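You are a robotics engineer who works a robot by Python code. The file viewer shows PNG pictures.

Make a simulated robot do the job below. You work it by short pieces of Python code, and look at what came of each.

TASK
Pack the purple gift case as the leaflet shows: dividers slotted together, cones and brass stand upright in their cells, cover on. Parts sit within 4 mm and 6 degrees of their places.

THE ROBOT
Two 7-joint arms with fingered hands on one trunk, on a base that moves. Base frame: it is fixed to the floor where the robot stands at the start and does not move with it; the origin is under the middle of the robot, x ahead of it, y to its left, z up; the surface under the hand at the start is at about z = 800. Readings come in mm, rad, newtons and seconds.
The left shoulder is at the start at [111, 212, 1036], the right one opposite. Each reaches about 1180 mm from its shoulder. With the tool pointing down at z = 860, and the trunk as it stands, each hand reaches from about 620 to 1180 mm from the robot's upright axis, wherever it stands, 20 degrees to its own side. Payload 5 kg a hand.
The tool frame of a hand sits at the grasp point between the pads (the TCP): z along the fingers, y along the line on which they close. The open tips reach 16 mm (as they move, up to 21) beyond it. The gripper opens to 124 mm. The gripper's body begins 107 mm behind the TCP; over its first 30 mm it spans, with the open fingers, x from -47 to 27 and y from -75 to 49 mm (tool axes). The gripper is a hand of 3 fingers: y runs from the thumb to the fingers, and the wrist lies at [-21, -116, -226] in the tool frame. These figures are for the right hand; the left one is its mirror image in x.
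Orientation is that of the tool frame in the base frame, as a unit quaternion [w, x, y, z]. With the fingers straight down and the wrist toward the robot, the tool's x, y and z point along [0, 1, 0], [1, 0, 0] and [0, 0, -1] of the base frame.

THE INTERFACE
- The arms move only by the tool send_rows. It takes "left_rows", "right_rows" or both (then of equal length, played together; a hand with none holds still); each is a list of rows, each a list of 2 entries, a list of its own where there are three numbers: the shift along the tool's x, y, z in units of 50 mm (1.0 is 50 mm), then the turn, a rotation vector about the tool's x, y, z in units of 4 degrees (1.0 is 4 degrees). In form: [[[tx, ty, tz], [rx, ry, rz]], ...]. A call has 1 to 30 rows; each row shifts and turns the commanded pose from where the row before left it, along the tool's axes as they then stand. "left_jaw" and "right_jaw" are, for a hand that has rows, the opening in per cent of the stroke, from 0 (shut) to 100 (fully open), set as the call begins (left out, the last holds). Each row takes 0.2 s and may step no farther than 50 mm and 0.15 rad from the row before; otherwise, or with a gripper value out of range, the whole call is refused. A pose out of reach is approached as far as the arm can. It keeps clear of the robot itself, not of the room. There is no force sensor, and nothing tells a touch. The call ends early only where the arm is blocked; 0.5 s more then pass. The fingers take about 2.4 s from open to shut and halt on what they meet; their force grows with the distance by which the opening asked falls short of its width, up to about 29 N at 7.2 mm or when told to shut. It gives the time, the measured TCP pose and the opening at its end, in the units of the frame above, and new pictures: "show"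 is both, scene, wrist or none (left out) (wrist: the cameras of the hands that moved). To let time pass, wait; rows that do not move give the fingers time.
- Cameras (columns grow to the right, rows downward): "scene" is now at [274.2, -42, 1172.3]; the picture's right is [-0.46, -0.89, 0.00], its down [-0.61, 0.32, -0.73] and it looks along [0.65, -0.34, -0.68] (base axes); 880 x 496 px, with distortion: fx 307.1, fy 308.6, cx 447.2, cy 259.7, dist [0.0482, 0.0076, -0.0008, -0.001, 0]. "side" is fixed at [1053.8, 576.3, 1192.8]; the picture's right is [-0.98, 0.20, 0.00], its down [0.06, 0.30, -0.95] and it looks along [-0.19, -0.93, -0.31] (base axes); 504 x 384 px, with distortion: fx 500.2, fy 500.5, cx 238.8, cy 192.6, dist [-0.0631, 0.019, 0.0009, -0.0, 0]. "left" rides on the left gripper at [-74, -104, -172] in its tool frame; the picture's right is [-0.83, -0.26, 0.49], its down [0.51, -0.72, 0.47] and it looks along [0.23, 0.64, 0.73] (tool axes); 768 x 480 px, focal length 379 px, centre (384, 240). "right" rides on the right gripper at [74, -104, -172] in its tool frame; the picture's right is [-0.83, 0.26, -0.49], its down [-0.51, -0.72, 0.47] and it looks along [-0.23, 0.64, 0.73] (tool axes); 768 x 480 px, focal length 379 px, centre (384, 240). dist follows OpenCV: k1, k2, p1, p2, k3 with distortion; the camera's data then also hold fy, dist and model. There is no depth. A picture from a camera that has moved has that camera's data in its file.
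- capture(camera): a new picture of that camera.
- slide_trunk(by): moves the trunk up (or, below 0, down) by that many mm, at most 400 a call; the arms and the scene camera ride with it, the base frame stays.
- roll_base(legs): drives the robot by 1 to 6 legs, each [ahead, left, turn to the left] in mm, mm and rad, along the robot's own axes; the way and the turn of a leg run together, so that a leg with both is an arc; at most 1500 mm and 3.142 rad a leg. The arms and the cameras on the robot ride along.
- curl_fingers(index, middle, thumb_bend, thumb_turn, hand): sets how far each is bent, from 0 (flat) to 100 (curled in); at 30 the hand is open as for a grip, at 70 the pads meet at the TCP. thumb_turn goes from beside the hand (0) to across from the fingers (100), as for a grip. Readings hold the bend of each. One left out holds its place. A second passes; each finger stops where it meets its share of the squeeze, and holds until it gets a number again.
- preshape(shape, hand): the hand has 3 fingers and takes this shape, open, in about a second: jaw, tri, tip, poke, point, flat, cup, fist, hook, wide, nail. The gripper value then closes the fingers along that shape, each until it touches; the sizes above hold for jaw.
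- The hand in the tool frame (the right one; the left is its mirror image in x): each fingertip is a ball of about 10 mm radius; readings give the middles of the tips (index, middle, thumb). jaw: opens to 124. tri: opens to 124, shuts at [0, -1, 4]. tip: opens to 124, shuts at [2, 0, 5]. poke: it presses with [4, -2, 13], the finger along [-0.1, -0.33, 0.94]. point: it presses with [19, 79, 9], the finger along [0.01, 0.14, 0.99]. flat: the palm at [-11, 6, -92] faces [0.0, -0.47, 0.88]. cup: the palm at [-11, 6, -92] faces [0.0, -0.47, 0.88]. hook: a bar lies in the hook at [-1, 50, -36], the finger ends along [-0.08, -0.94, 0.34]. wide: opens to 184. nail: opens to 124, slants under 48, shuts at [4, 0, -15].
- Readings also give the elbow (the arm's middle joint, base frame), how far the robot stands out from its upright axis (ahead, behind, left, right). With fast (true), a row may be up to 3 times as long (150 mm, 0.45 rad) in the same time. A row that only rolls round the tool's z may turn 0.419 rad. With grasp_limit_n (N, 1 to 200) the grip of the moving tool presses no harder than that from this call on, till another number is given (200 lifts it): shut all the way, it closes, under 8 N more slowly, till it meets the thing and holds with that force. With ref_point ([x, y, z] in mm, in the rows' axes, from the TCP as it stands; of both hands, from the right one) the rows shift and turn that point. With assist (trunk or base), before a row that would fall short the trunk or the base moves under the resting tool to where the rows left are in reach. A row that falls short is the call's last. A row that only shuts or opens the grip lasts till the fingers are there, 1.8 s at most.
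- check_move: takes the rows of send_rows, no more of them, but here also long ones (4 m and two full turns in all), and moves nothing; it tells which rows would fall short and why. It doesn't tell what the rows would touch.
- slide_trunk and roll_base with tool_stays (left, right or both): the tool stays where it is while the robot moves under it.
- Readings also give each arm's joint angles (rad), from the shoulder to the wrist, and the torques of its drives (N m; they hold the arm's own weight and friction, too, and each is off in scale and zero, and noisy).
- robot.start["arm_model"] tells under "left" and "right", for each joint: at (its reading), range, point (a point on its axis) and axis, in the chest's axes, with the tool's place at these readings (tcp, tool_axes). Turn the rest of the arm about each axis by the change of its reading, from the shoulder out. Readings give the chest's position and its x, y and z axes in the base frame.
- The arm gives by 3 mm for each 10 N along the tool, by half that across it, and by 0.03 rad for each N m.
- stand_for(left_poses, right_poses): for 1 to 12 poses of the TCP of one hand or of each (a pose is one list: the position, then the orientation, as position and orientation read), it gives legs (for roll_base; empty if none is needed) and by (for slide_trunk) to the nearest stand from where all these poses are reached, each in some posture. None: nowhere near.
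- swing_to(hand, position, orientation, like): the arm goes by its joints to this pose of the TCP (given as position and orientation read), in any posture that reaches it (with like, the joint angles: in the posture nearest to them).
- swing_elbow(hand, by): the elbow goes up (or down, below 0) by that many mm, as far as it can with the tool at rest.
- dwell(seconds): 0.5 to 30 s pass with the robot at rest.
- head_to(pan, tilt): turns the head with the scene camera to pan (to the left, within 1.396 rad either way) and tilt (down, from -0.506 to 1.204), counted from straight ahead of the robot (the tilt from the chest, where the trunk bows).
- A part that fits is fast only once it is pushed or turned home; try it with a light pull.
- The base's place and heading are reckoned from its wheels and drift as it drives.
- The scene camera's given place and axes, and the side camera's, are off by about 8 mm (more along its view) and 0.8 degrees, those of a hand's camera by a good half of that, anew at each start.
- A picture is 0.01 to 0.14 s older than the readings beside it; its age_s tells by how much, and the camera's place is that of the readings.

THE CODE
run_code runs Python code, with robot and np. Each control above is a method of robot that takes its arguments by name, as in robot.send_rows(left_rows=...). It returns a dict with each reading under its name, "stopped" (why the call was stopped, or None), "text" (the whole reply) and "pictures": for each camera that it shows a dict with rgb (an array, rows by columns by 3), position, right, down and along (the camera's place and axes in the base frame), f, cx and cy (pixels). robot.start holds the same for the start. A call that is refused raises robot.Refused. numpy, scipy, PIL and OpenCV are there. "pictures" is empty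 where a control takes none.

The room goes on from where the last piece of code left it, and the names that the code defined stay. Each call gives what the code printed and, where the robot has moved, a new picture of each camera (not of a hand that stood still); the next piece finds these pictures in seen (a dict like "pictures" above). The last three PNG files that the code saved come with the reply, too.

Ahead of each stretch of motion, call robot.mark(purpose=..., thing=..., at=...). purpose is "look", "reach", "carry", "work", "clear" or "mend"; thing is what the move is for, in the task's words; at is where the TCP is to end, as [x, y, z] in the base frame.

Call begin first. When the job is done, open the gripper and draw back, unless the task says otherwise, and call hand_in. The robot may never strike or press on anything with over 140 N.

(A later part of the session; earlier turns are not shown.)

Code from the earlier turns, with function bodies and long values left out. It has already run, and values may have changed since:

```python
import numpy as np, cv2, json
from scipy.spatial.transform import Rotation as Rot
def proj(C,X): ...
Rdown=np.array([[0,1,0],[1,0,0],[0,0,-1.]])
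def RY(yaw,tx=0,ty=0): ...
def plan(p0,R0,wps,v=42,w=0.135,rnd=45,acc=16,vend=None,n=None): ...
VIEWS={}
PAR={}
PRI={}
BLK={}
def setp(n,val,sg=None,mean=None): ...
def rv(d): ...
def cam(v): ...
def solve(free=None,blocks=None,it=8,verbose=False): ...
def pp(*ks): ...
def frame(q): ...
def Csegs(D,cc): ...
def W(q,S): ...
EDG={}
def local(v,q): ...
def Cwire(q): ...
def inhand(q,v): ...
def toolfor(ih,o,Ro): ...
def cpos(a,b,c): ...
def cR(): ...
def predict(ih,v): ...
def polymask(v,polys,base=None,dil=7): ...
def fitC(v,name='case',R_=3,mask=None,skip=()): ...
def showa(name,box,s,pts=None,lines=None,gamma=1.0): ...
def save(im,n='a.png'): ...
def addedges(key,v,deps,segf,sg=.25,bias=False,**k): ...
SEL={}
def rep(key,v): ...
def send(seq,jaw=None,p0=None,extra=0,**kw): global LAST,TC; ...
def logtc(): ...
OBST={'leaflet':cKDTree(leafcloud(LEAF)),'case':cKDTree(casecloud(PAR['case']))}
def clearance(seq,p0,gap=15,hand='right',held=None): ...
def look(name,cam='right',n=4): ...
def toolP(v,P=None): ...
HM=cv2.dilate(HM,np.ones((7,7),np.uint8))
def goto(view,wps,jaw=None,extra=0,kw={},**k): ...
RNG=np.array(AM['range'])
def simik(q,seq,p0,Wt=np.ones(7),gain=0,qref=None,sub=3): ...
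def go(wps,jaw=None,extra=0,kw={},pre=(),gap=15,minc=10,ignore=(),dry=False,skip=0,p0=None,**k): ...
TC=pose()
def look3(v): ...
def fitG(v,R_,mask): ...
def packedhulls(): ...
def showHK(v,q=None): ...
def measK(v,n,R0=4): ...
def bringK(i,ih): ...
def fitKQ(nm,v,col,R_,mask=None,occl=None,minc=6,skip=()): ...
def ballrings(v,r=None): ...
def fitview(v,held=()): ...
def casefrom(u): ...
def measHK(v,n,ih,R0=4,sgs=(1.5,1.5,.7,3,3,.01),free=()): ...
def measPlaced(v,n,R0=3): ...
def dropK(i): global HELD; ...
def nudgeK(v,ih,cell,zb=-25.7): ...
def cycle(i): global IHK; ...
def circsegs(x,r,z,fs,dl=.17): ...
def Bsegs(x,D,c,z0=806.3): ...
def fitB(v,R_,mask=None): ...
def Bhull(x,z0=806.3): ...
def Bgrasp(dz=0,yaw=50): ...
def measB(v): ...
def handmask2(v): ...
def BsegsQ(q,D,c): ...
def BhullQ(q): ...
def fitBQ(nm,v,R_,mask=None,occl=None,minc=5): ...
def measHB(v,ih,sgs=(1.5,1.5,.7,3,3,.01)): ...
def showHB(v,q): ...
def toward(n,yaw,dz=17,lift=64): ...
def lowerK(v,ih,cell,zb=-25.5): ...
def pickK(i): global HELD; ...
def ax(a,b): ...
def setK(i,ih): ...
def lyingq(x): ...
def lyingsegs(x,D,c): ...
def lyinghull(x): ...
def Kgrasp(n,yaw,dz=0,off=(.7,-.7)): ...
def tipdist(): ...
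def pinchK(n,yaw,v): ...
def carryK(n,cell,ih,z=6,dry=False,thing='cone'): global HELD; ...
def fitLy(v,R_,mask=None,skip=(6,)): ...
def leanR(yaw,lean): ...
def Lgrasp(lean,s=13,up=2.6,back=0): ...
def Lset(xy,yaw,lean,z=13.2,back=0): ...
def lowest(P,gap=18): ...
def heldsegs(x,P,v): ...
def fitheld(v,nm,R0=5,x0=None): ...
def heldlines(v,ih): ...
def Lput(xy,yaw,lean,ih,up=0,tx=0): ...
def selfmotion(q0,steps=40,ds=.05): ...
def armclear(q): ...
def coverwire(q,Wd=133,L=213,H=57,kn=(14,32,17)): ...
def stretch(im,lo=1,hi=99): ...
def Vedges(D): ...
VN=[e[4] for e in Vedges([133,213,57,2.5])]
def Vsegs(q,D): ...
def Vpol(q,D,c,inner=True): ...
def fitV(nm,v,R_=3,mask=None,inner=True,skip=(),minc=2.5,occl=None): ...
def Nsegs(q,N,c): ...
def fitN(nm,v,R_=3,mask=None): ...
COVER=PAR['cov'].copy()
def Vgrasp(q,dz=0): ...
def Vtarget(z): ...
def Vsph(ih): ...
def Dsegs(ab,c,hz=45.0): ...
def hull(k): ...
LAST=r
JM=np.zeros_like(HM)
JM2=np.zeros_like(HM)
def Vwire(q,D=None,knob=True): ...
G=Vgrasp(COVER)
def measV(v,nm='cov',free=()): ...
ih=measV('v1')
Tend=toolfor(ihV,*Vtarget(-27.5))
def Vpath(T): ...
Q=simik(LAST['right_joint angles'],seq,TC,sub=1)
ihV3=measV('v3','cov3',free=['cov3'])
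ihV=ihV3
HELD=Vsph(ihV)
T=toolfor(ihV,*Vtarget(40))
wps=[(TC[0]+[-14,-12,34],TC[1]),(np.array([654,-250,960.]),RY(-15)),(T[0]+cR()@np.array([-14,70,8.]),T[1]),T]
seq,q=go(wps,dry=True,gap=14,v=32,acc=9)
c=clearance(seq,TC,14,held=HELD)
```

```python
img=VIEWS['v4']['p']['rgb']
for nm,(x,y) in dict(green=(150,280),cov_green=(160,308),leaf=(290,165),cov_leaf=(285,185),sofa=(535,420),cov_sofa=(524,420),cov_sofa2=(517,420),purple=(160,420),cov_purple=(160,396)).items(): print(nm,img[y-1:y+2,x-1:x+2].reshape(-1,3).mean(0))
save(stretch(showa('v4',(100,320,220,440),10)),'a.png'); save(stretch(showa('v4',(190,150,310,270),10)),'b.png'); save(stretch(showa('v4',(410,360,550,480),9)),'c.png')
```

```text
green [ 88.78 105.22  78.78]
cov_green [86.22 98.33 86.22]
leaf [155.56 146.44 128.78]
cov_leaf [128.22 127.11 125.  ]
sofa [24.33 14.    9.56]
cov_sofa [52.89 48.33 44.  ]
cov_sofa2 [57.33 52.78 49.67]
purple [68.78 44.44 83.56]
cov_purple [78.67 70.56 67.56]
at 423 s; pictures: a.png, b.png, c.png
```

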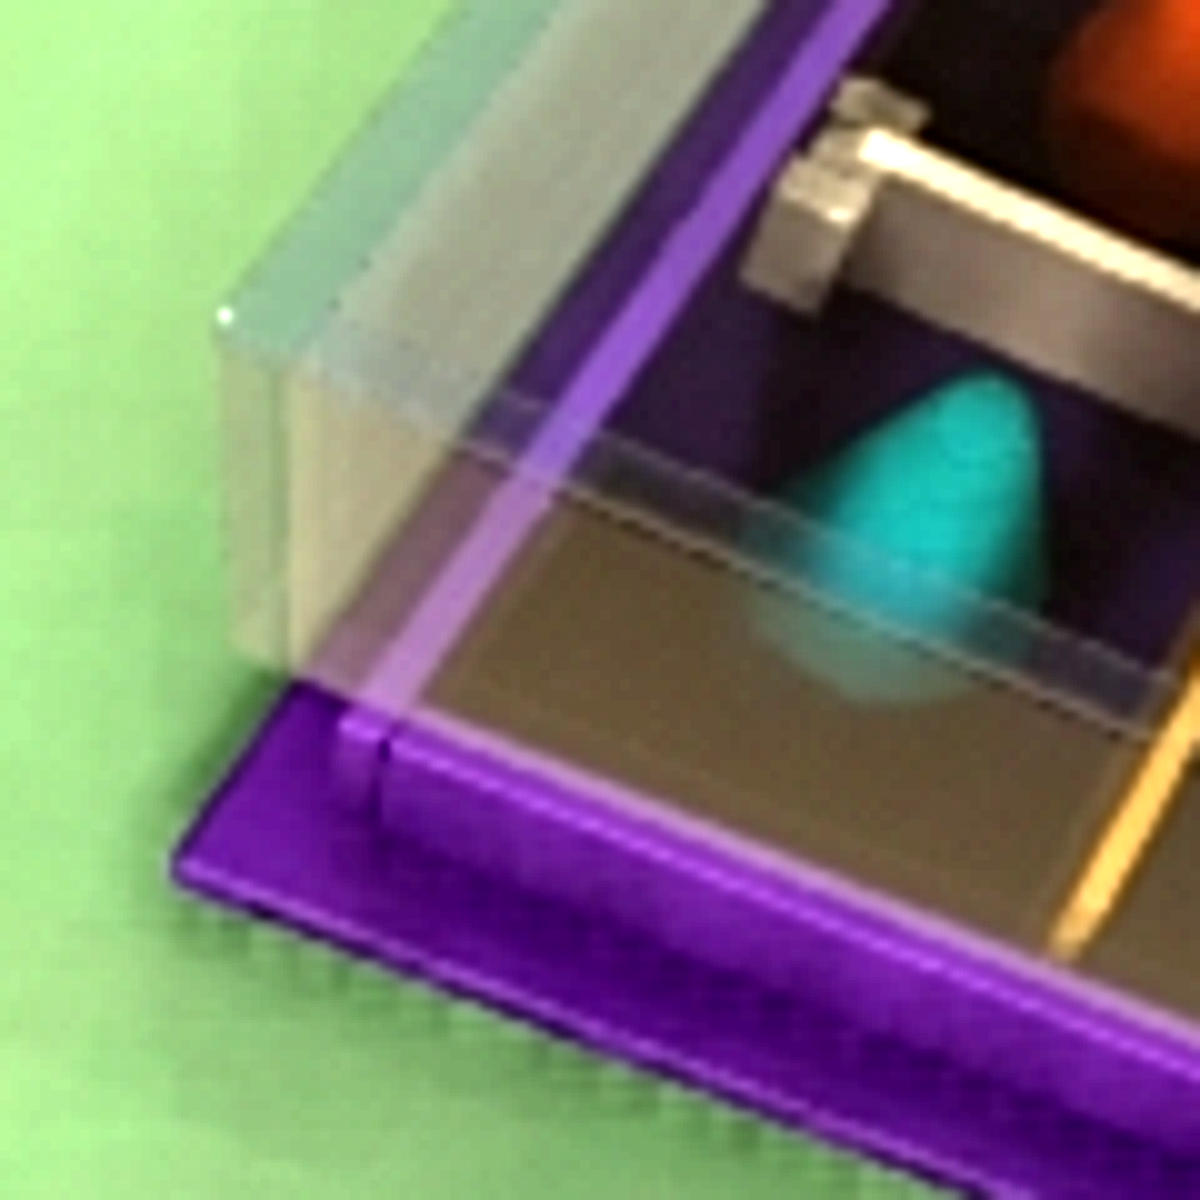

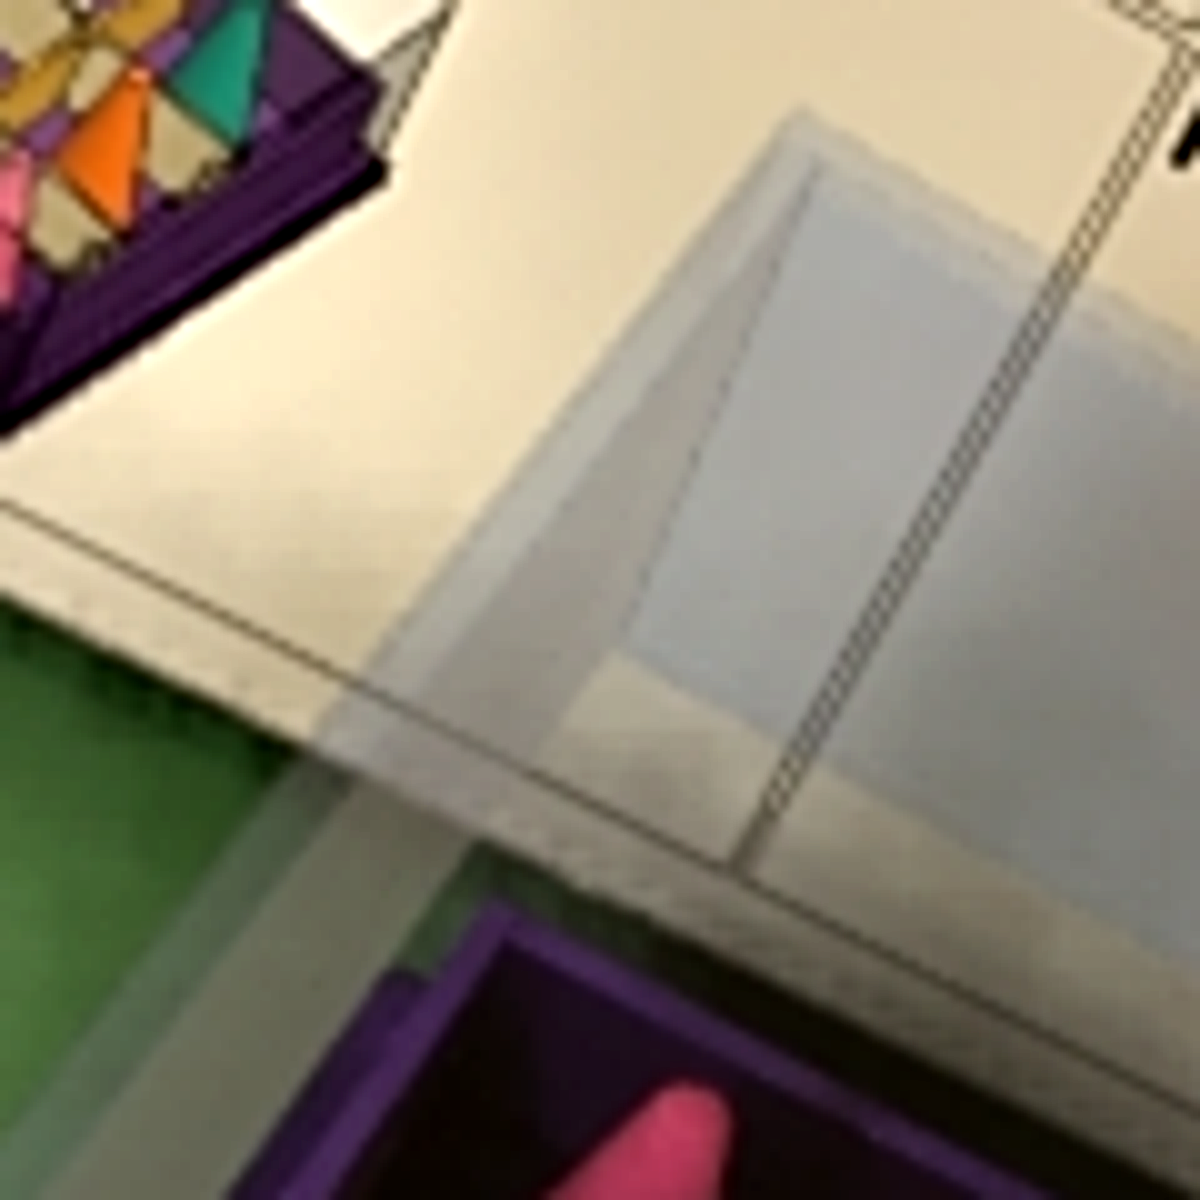

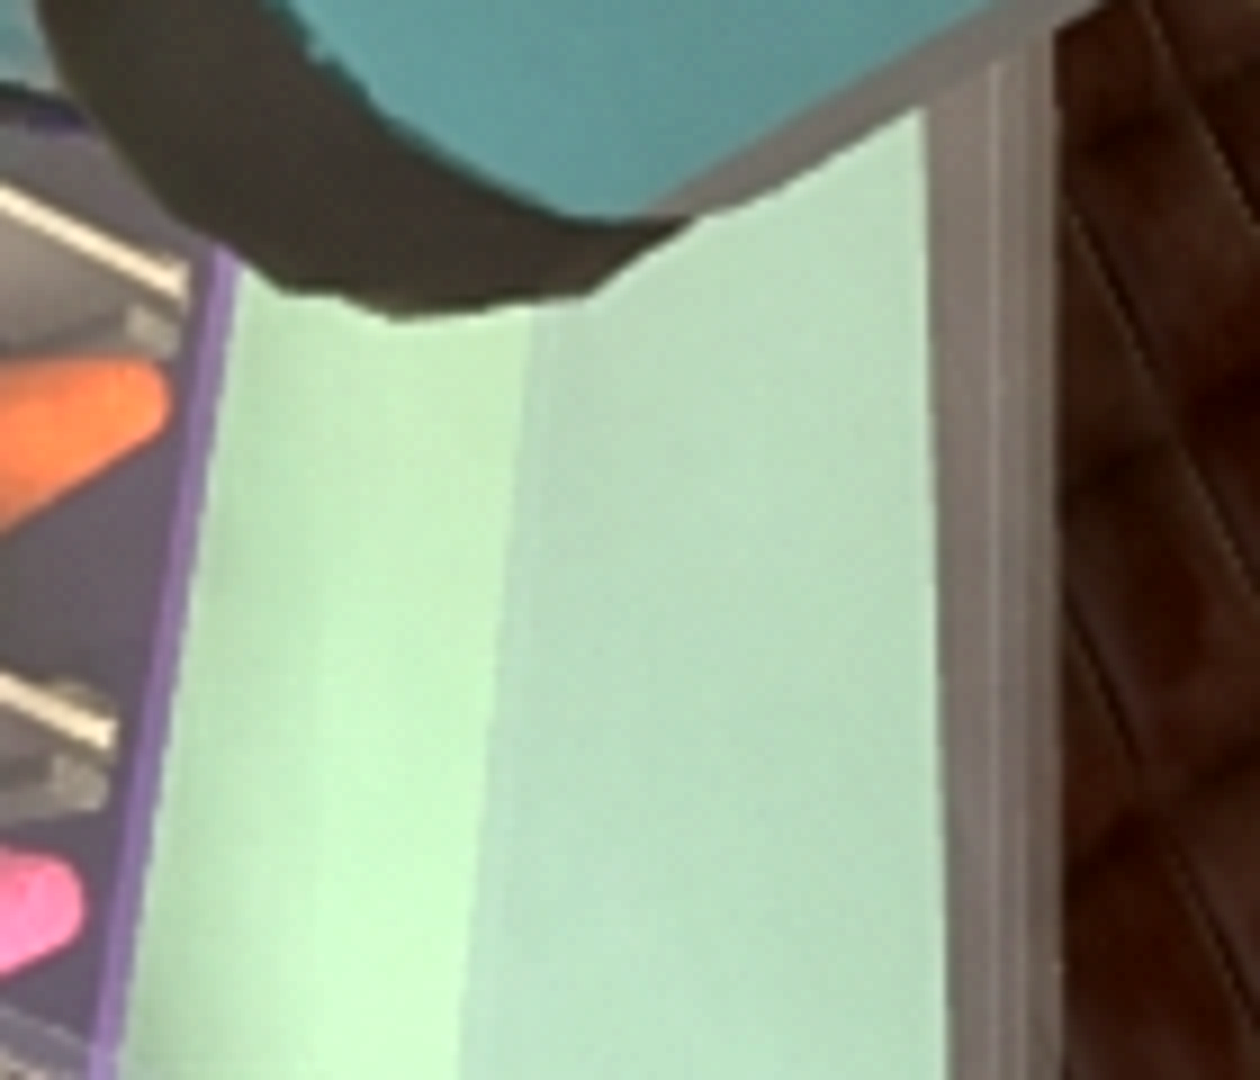

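```python
VPOL={'top b+1':(-.6,-.7,.5),'top a+1':(-.6,-.6,.3),'top b-1':(.3,0,1),'bot a-1':(.3,1,-.2),'up -1+1':(0,-.7,.7),'in a+1':(-1,-.6,.2),'in b+1':(1,.2,.5),'in b-1':(-.2,-.7,.7)}
def linemask(v,segs,w):
    m=np.zeros_like(HM); C=cam(v)
    for s_ in segs:
        u=proj(C,np.array([s_[0],s_[1]])); cv2.line(m,tuple(np.int32(u[0])),tuple(np.int32(u[1])),1,w)
    return m
def fitV2(nm,v,R_,pols=VPOL,mask=None,minc=3):
    addedges(nm,v,[nm,'Vdim'],lambda P:Vsegs(P[nm],P['Vdim']),R_=R_,pol=[pols.get(n_) for n_ in VN],mask=mask,minc=minc,step=2); SEL[(nm,v)]=VN
def vrel(q):
    o,R=frame(PAR['case']); o2,R2=frame(q); D=PAR['Vdim']; Rr=R.T@R2; b=R.T@(o2-R2[:,2]*D[2]-o)
    e=np.degrees(Rot.from_matrix(Rr).as_rotvec())
    cs={(s,t):b+Rr@np.array([s*64,t*104,0])-[s*63,t*103,0] for s in (1,-1) for t in (1,-1)}
    print('lower edge centre',b,'rot',e); print('  corners (gap a, gap b, z):',{k:tuple(float(x) for x in np.round(c_*[k[0],k[1],1],1)) for k,c_ in cs.items()}); return b,e
def measVC(v,ih,R0=6,pols=VPOL,skipC=(),nm=None,free=()):
    nm=nm or 'cov'+v[1:]; ws=packedhulls()
    PRI['v:'+v]=(PRI['v:'+v][0],np.array([2,2,2,.25,.25,.25]))
    for R_ in (R0,4):
        m=polymask(v,ws,base=JM,dil=5); fitG(v,R_,m); fitC(v,R_=R_,mask=m,skip=(0,1,2,3,4,5,6,8,9,11))
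        solve(free=['v:'+v],blocks=lambda k:k[1]==v and k[0] in('grid','case'))
    setp(nm,predict(ih,v),(2,2,2,3,3,2))
    for R_ in (4,2,1.5,1.5):
        SV=Vsegs(PAR[nm],PAR['Vdim']); SV=[SV[VN.index(k)] for k in ('bot a-1','in b+1','in a+1','in b-1')]
        SC=W(PAR['case'],Csegs(PAR['Cdim'],local(v,PAR['case'])))[[0,1,2,3,5,6,7,8,9]]
        m=polymask(v,ws,base=JM,dil=5); fitG(v,min(R_,2),m); fitC(v,R_=min(R_,2),mask=m|linemask(v,SV,5),skip=skipC)
        fitV2(nm,v,R_,pols,mask=JM|linemask(v,SC,4))
        solve(free=['v:'+v,nm,*free],blocks=lambda k:k[1]==v and k[0] in('grid','case',nm))
    pp('v:'+v); rep('case',v); rep(nm,v); r_=np.abs(BLK[('grid',v)][1](PAR))/EDG[('grid',v)][2]; print('grid',len(r_),np.median(r_).round(2))
    ih=inhand(PAR[nm],v); print('cover in tool',ih[0],np.degrees(Rot.from_matrix(ih[1]@Rdown).as_rotvec())); vrel(PAR[nm]); return ih
def innerwire(q):
    o,R=frame(q); D=PAR['Vdim']; w,l=D[0]/2-D[3],D[1]/2-D[3]
    return [o+np.array([(-w,-l,-D[2]),(w,-l,-D[2]),(w,l,-D[2]),(-w,l,-D[2]),(-w,-l,-D[2])])@R.T]
ihV4=measVC('v4',ihV)
save(showa('v4',(100,140,560,480),4,lines=Vwire(PAR['cov4'],knob=False)+innerwire(PAR['cov4'])+Cwire(PAR['case'])[:3],gamma=.7),'a.png')
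save(np.hstack([showa('v4d',(295,120,385,220),9,lines=Vwire(PAR['cov4'])+Cwire(PAR['case'])[:1]),showa('v4d',(295,120,385,220),9)]),'b.png')
```

```text
v:v4 [ 2.06  1.69 -0.29  0.26  0.19  0.16] ± [0.18 0.17 0.09 0.08 0.08 0.04]
case v4 0:0.06(66) 2:0.08(68) 3:-0.29(85) 5:0.07(12) 6:-0.29(3) 7:-0.12(28) 9:-0.04(29) 10:-0.23(80)
cov4 v4 top a+1:-0.04(37) top b+1:0.08(86) top b-1:0.20(41) bot a-1:-0.06(4) in a+1:0.02(24) in b+1:0.02(15) in b-1:0.28(18)
grid 189 0.36
cover in tool [-3.01 -0.87 16.36] [ 2.12 -1.1  -0.1 ]
lower edge centre [-1.4  -0.89 40.24] rot [-1.1   1.   -0.29]
  corners (gap a, gap b, z): {(1, 1): (0.1, -0.2, 37.1), (1, -1): (-0.9, 2.2, 41.1), (-1, 1): (1.9, 0.4, 39.4), (-1, -1): (2.9, 1.5, 43.4)}
at 423 s; pictures: a.png, b.png
```

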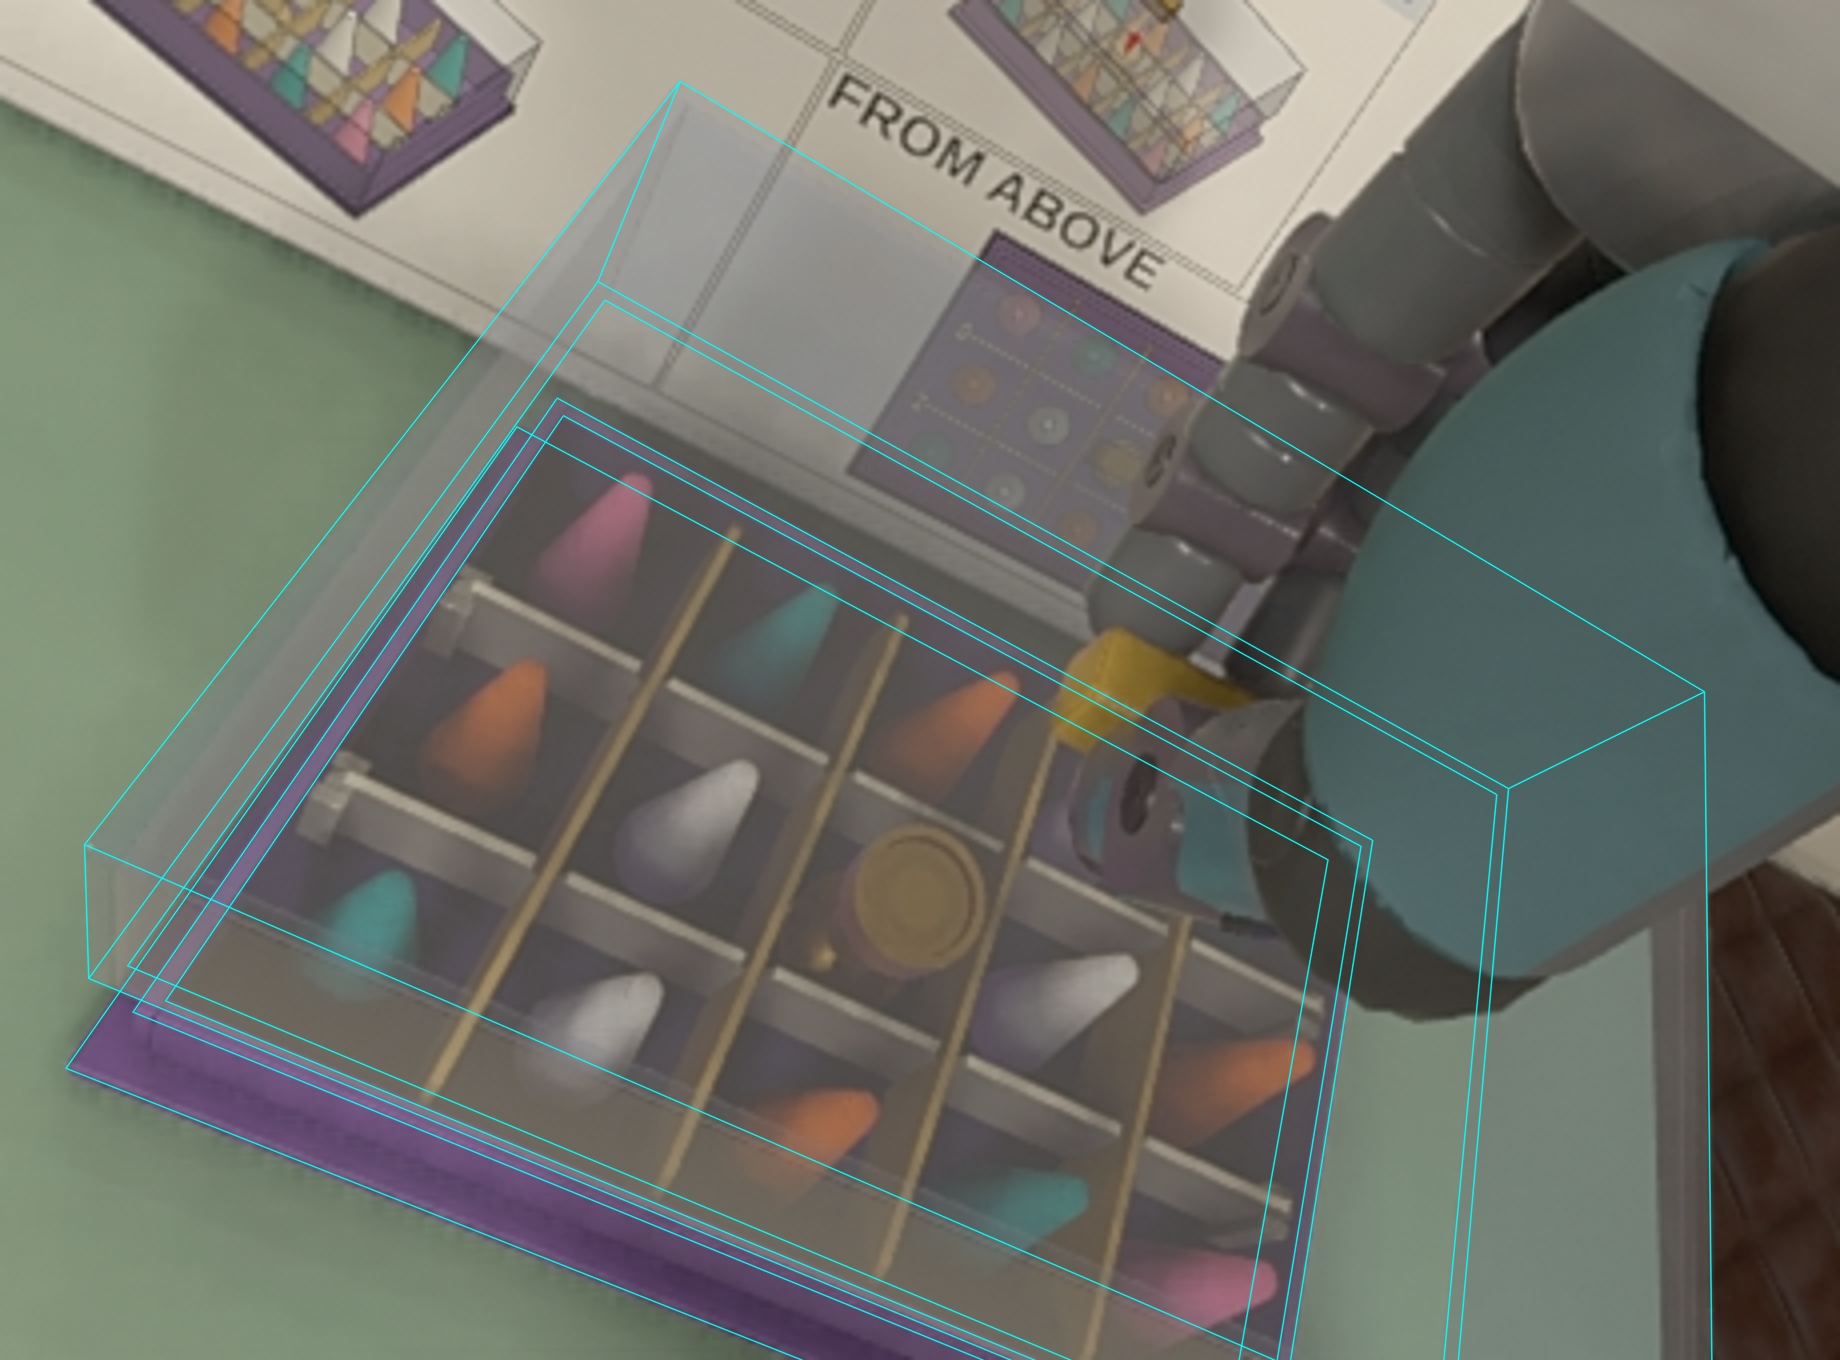

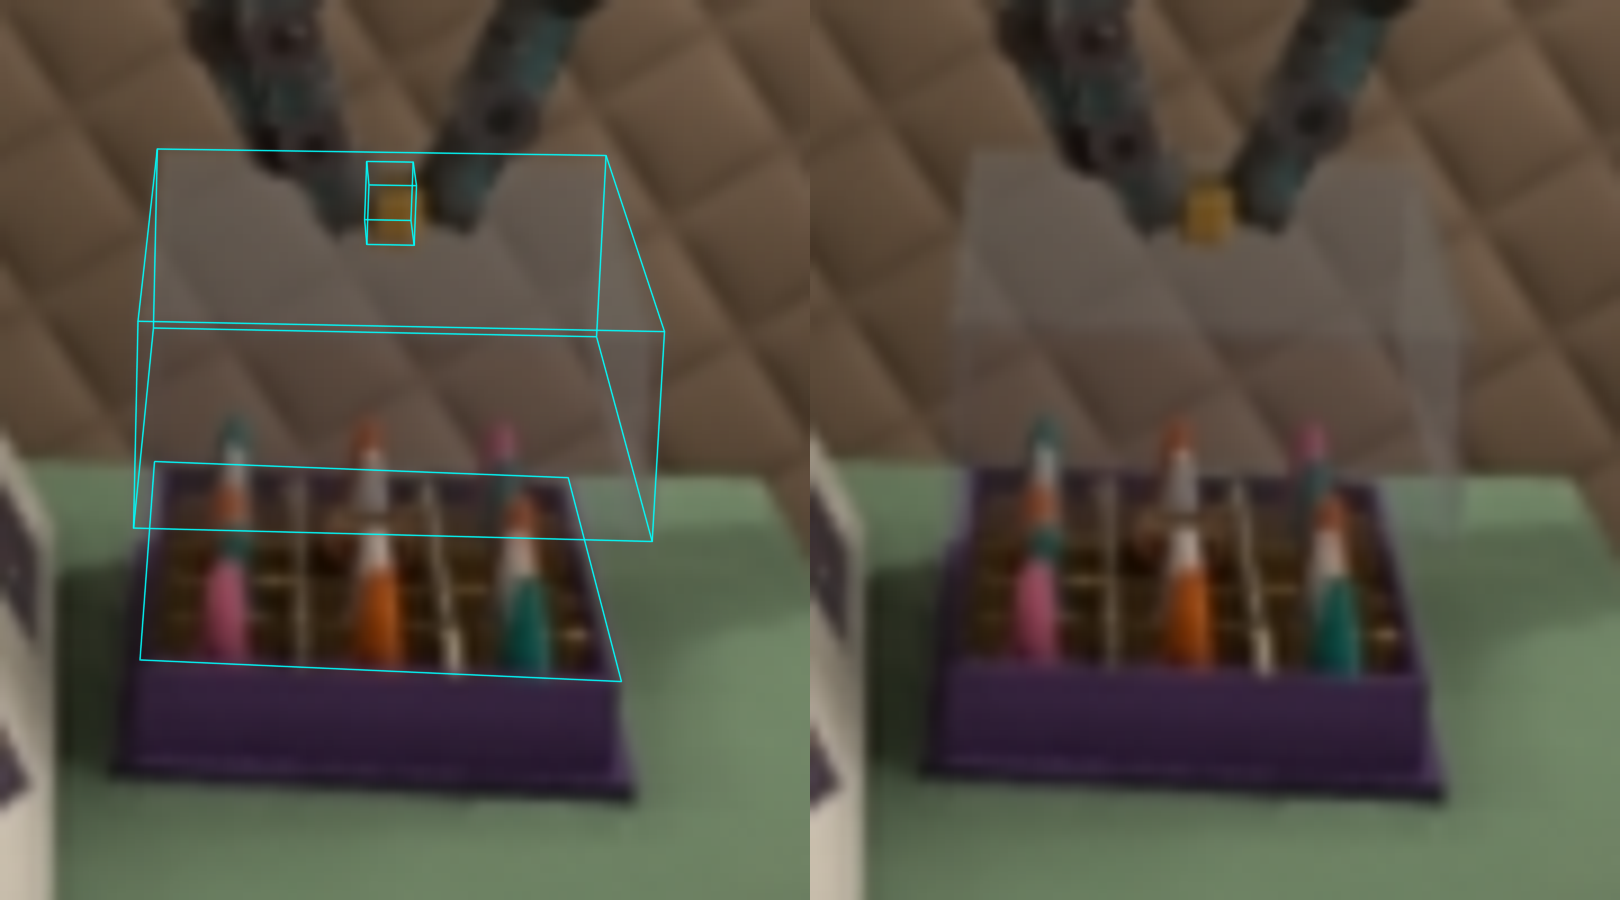

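```python
def measVC(v,ih,R0=6,pols=VPOL,skipC=(),nm=None,free=(),maskC=(0,1,2,3,5,7,9),sg=(2,2,2,3,3,2)):
    nm=nm or 'cov'+v[1:]; ws=packedhulls()
    PRI['v:'+v]=(PRI['v:'+v][0],np.array([2,2,2,.25,.25,.25])); BLK.pop((nm,v),None); BLK.pop((nm+'N',v),None)
    for R_ in (R0,4):
        m=polymask(v,ws,base=JM,dil=5); fitG(v,R_,m); fitC(v,R_=R_,mask=m,skip=(0,1,2,3,4,5,6,8,9,11))
        solve(free=['v:'+v],blocks=lambda k:k[1]==v and k[0] in('grid','case'))
    setp(nm,predict(ih,v),sg)
    for R_ in (4,2,1.5,1.5):
        SV=Vsegs(PAR[nm],PAR['Vdim']); SV=[SV[VN.index(k)] for k in ('bot a-1','in b+1','in a+1','in b-1')]
        SC=W(PAR['case'],Csegs(PAR['Cdim'],local(v,PAR['case'])))[list(maskC)]
        m=polymask(v,ws,base=JM,dil=5); fitG(v,min(R_,2),m); fitC(v,R_=min(R_,2),mask=m|linemask(v,SV,5),skip=skipC)
        fitV2(nm,v,R_,pols,mask=JM|linemask(v,SC,4))
        solve(free=['v:'+v,nm,*free],blocks=lambda k:k[1]==v and k[0] in('grid','case',nm))
    pp('v:'+v,nm); rep('case',v); rep(nm,v); r_=np.abs(BLK[('grid',v)][1](PAR))/EDG[('grid',v)][2]; print('grid',len(r_),np.median(r_).round(2))
    ih=inhand(PAR[nm],v); print('cover in tool',ih[0],np.degrees(Rot.from_matrix(ih[1]@Rdown).as_rotvec())); vrel(PAR[nm]); return ih
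ihV4=measVC('v4',ihV4,skipC=(6,8))
def over(v,box,s,lines):
    a=stretch(showa(v,box,s)); ln=showa(v,box,s,lines=lines); m_=(ln[...,0]<50)&(ln[...,2]>215); a[m_]=ln[m_]; return a
L_=Vwire(PAR['cov4'],knob=False)+innerwire(PAR['cov4'])+Cwire(PAR['case'])[:2]
save(np.hstack([over('v4',(110,340,190,420),11,L_),over('v4',(290,400,370,480),11,L_)]),'a.png')
```

```text
v:v4 [ 2.38  1.55 -0.35  0.31  0.32  0.13] ± [0.21 0.18 0.09 0.08 0.09 0.04]
cov4 [ 566.67 -579.92  928.59   -1.07    1.11  -20.93] ± [0.21 0.17 0.11 0.08 0.14 0.05]
case v4 0:0.04(66) 2:0.10(67) 3:-0.24(85) 5:0.14(12) 7:-0.11(28) 9:-0.04(29) 10:-0.25(80)
cov4 v4 top a+1:-0.03(36) top b+1:0.05(85) top b-1:0.21(41) bot a-1:-0.03(101) in a+1:0.03(24) in b+1:0.03(15) in b-1:0.31(16)
grid 191 0.32
cover in tool [-2.98 -0.71 16.41] [ 2.15 -1.12 -0.13]
lower edge centre [-1.09 -0.91 40.13] rot [-1.12  1.17 -0.29]
  corners (gap a, gap b, z): {(1, 1): (0.4, -0.3, 36.8), (1, -1): (-0.6, 2.2, 40.9), (-1, 1): (1.6, 0.4, 39.4), (-1, -1): (2.6, 1.6, 43.5)}
at 423 s; pictures: a.png
```

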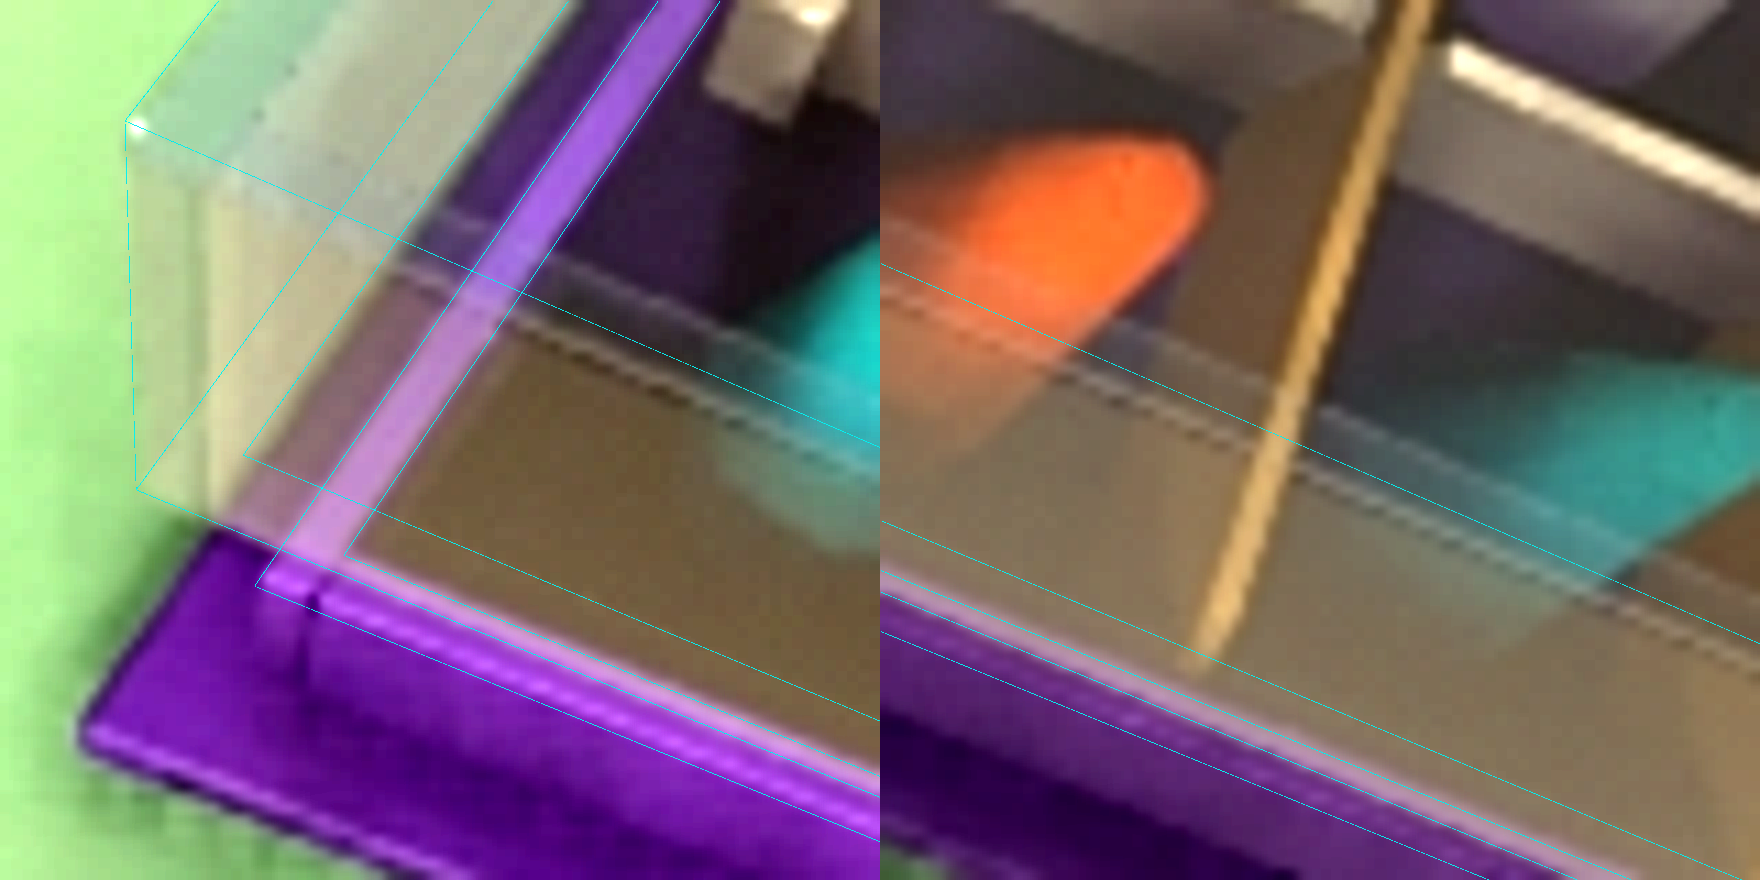

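```python
def Vpose(a,b,z,rx=0,ry=0,rz=0):
    Rr=rv([0,0,PAR['case'][5]])@rv([rx,ry,rz]); return cpos(a,b,z)+Rr[:,2]*PAR['Vdim'][2],Rr
p,R=toolP('v4'); T=toolfor(ihV4,*Vpose(0,0,4.5,-.2,.4,0))
mid=(T[0]+[0,0,22],T[1])
seq=plan(p,R,[mid,T],v=11,acc=6,vend=3,rnd=8); HELD=Vsph(ihV4); c=clearance(seq,(p,R),14,held=HELD); print(len(seq),c)
robot.mark(purpose='carry',thing='cover',at=[float(x) for x in toolfor(ihV4,*Vpose(0,0,-27.5))[0]])
r=send(seq,p0=(p,R))
look3('v5'); PAR['v:v5']=PAR['v:v4'].copy(); ihV5=measVC('v5',ihV4,R0=5,skipC=(6,8))
L_=Vwire(PAR['cov5'],knob=False)+innerwire(PAR['cov5'])+Cwire(PAR['case'])[:2]
save(showa('v5',(100,140,560,480),4,lines=L_,gamma=.7),'a.png')
save(np.vstack([np.hstack([stretch(showa('v5',b,10)) for b in ((110,335,190,415),(215,175,295,255))]),np.hstack([stretch(showa('v5',b,10)) for b in ((290,400,370,480),(430,400,510,480))])]),'b.png')
```

```text
6 {'leaflet': array([46, 42, 37, 34, 31, 31]), 'case': array([34, 27, 17, 10,  6,  5]), 'packed': array([27, 24, 23, 22, 21, 21]), 'wall': array([365, 365, 365, 365, 365, 365])}
t 424.5 stop None p [ 568.3 -578.7  909. ] rpy [  0.83  -2.24 -21.3 ] gap 8.8 tips [[7.2, 11.8, 5.4], [-14.4, 13.7, 4.3], [-0.4, -15.6, 2.2]] elbow [37.2, -683.5, 1009.8]
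   reading-cmd [-0.38 -0.44 -1.19] [-0.28 -0.14 -0.26]
v:v5 [-0.13  1.44  0.06  0.29  0.23  0.15] ± [0.14 0.12 0.07 0.07 0.08 0.04]
cov5 [ 567.3  -580.56  891.47    0.05   -0.05  -20.97] ± [0.2  0.15 0.11 0.11 0.24 0.06]
case v5 0:0.02(60) 2:0.10(62) 3:-0.27(91) 5:0.08(9) 7:-0.08(18) 9:-0.05(25) 10:-0.26(86)
cov5 v5 top a+1:0.01(40) top b+1:-0.08(54) top b-1:-0.44(26) bot a-1:0.01(105) in a+1:-0.18(1)
grid 184 0.38
cover in tool [-2.95 -1.03 16.98] [ 1.7  -0.93 -0.11]
lower edge centre [ 0.83 -0.24  3.  ] rot [-0.01  0.   -0.32]
  corners (gap a, gap b, z): {(1, 1): (2.4, 0.4, 3.0), (1, -1): (1.3, 1.6, 3.0), (-1, 1): (-0.4, 1.1, 3.0), (-1, -1): (0.7, 0.9, 3.0)}
at 424 s; pictures: scene, right, side, a.png, b.png
```

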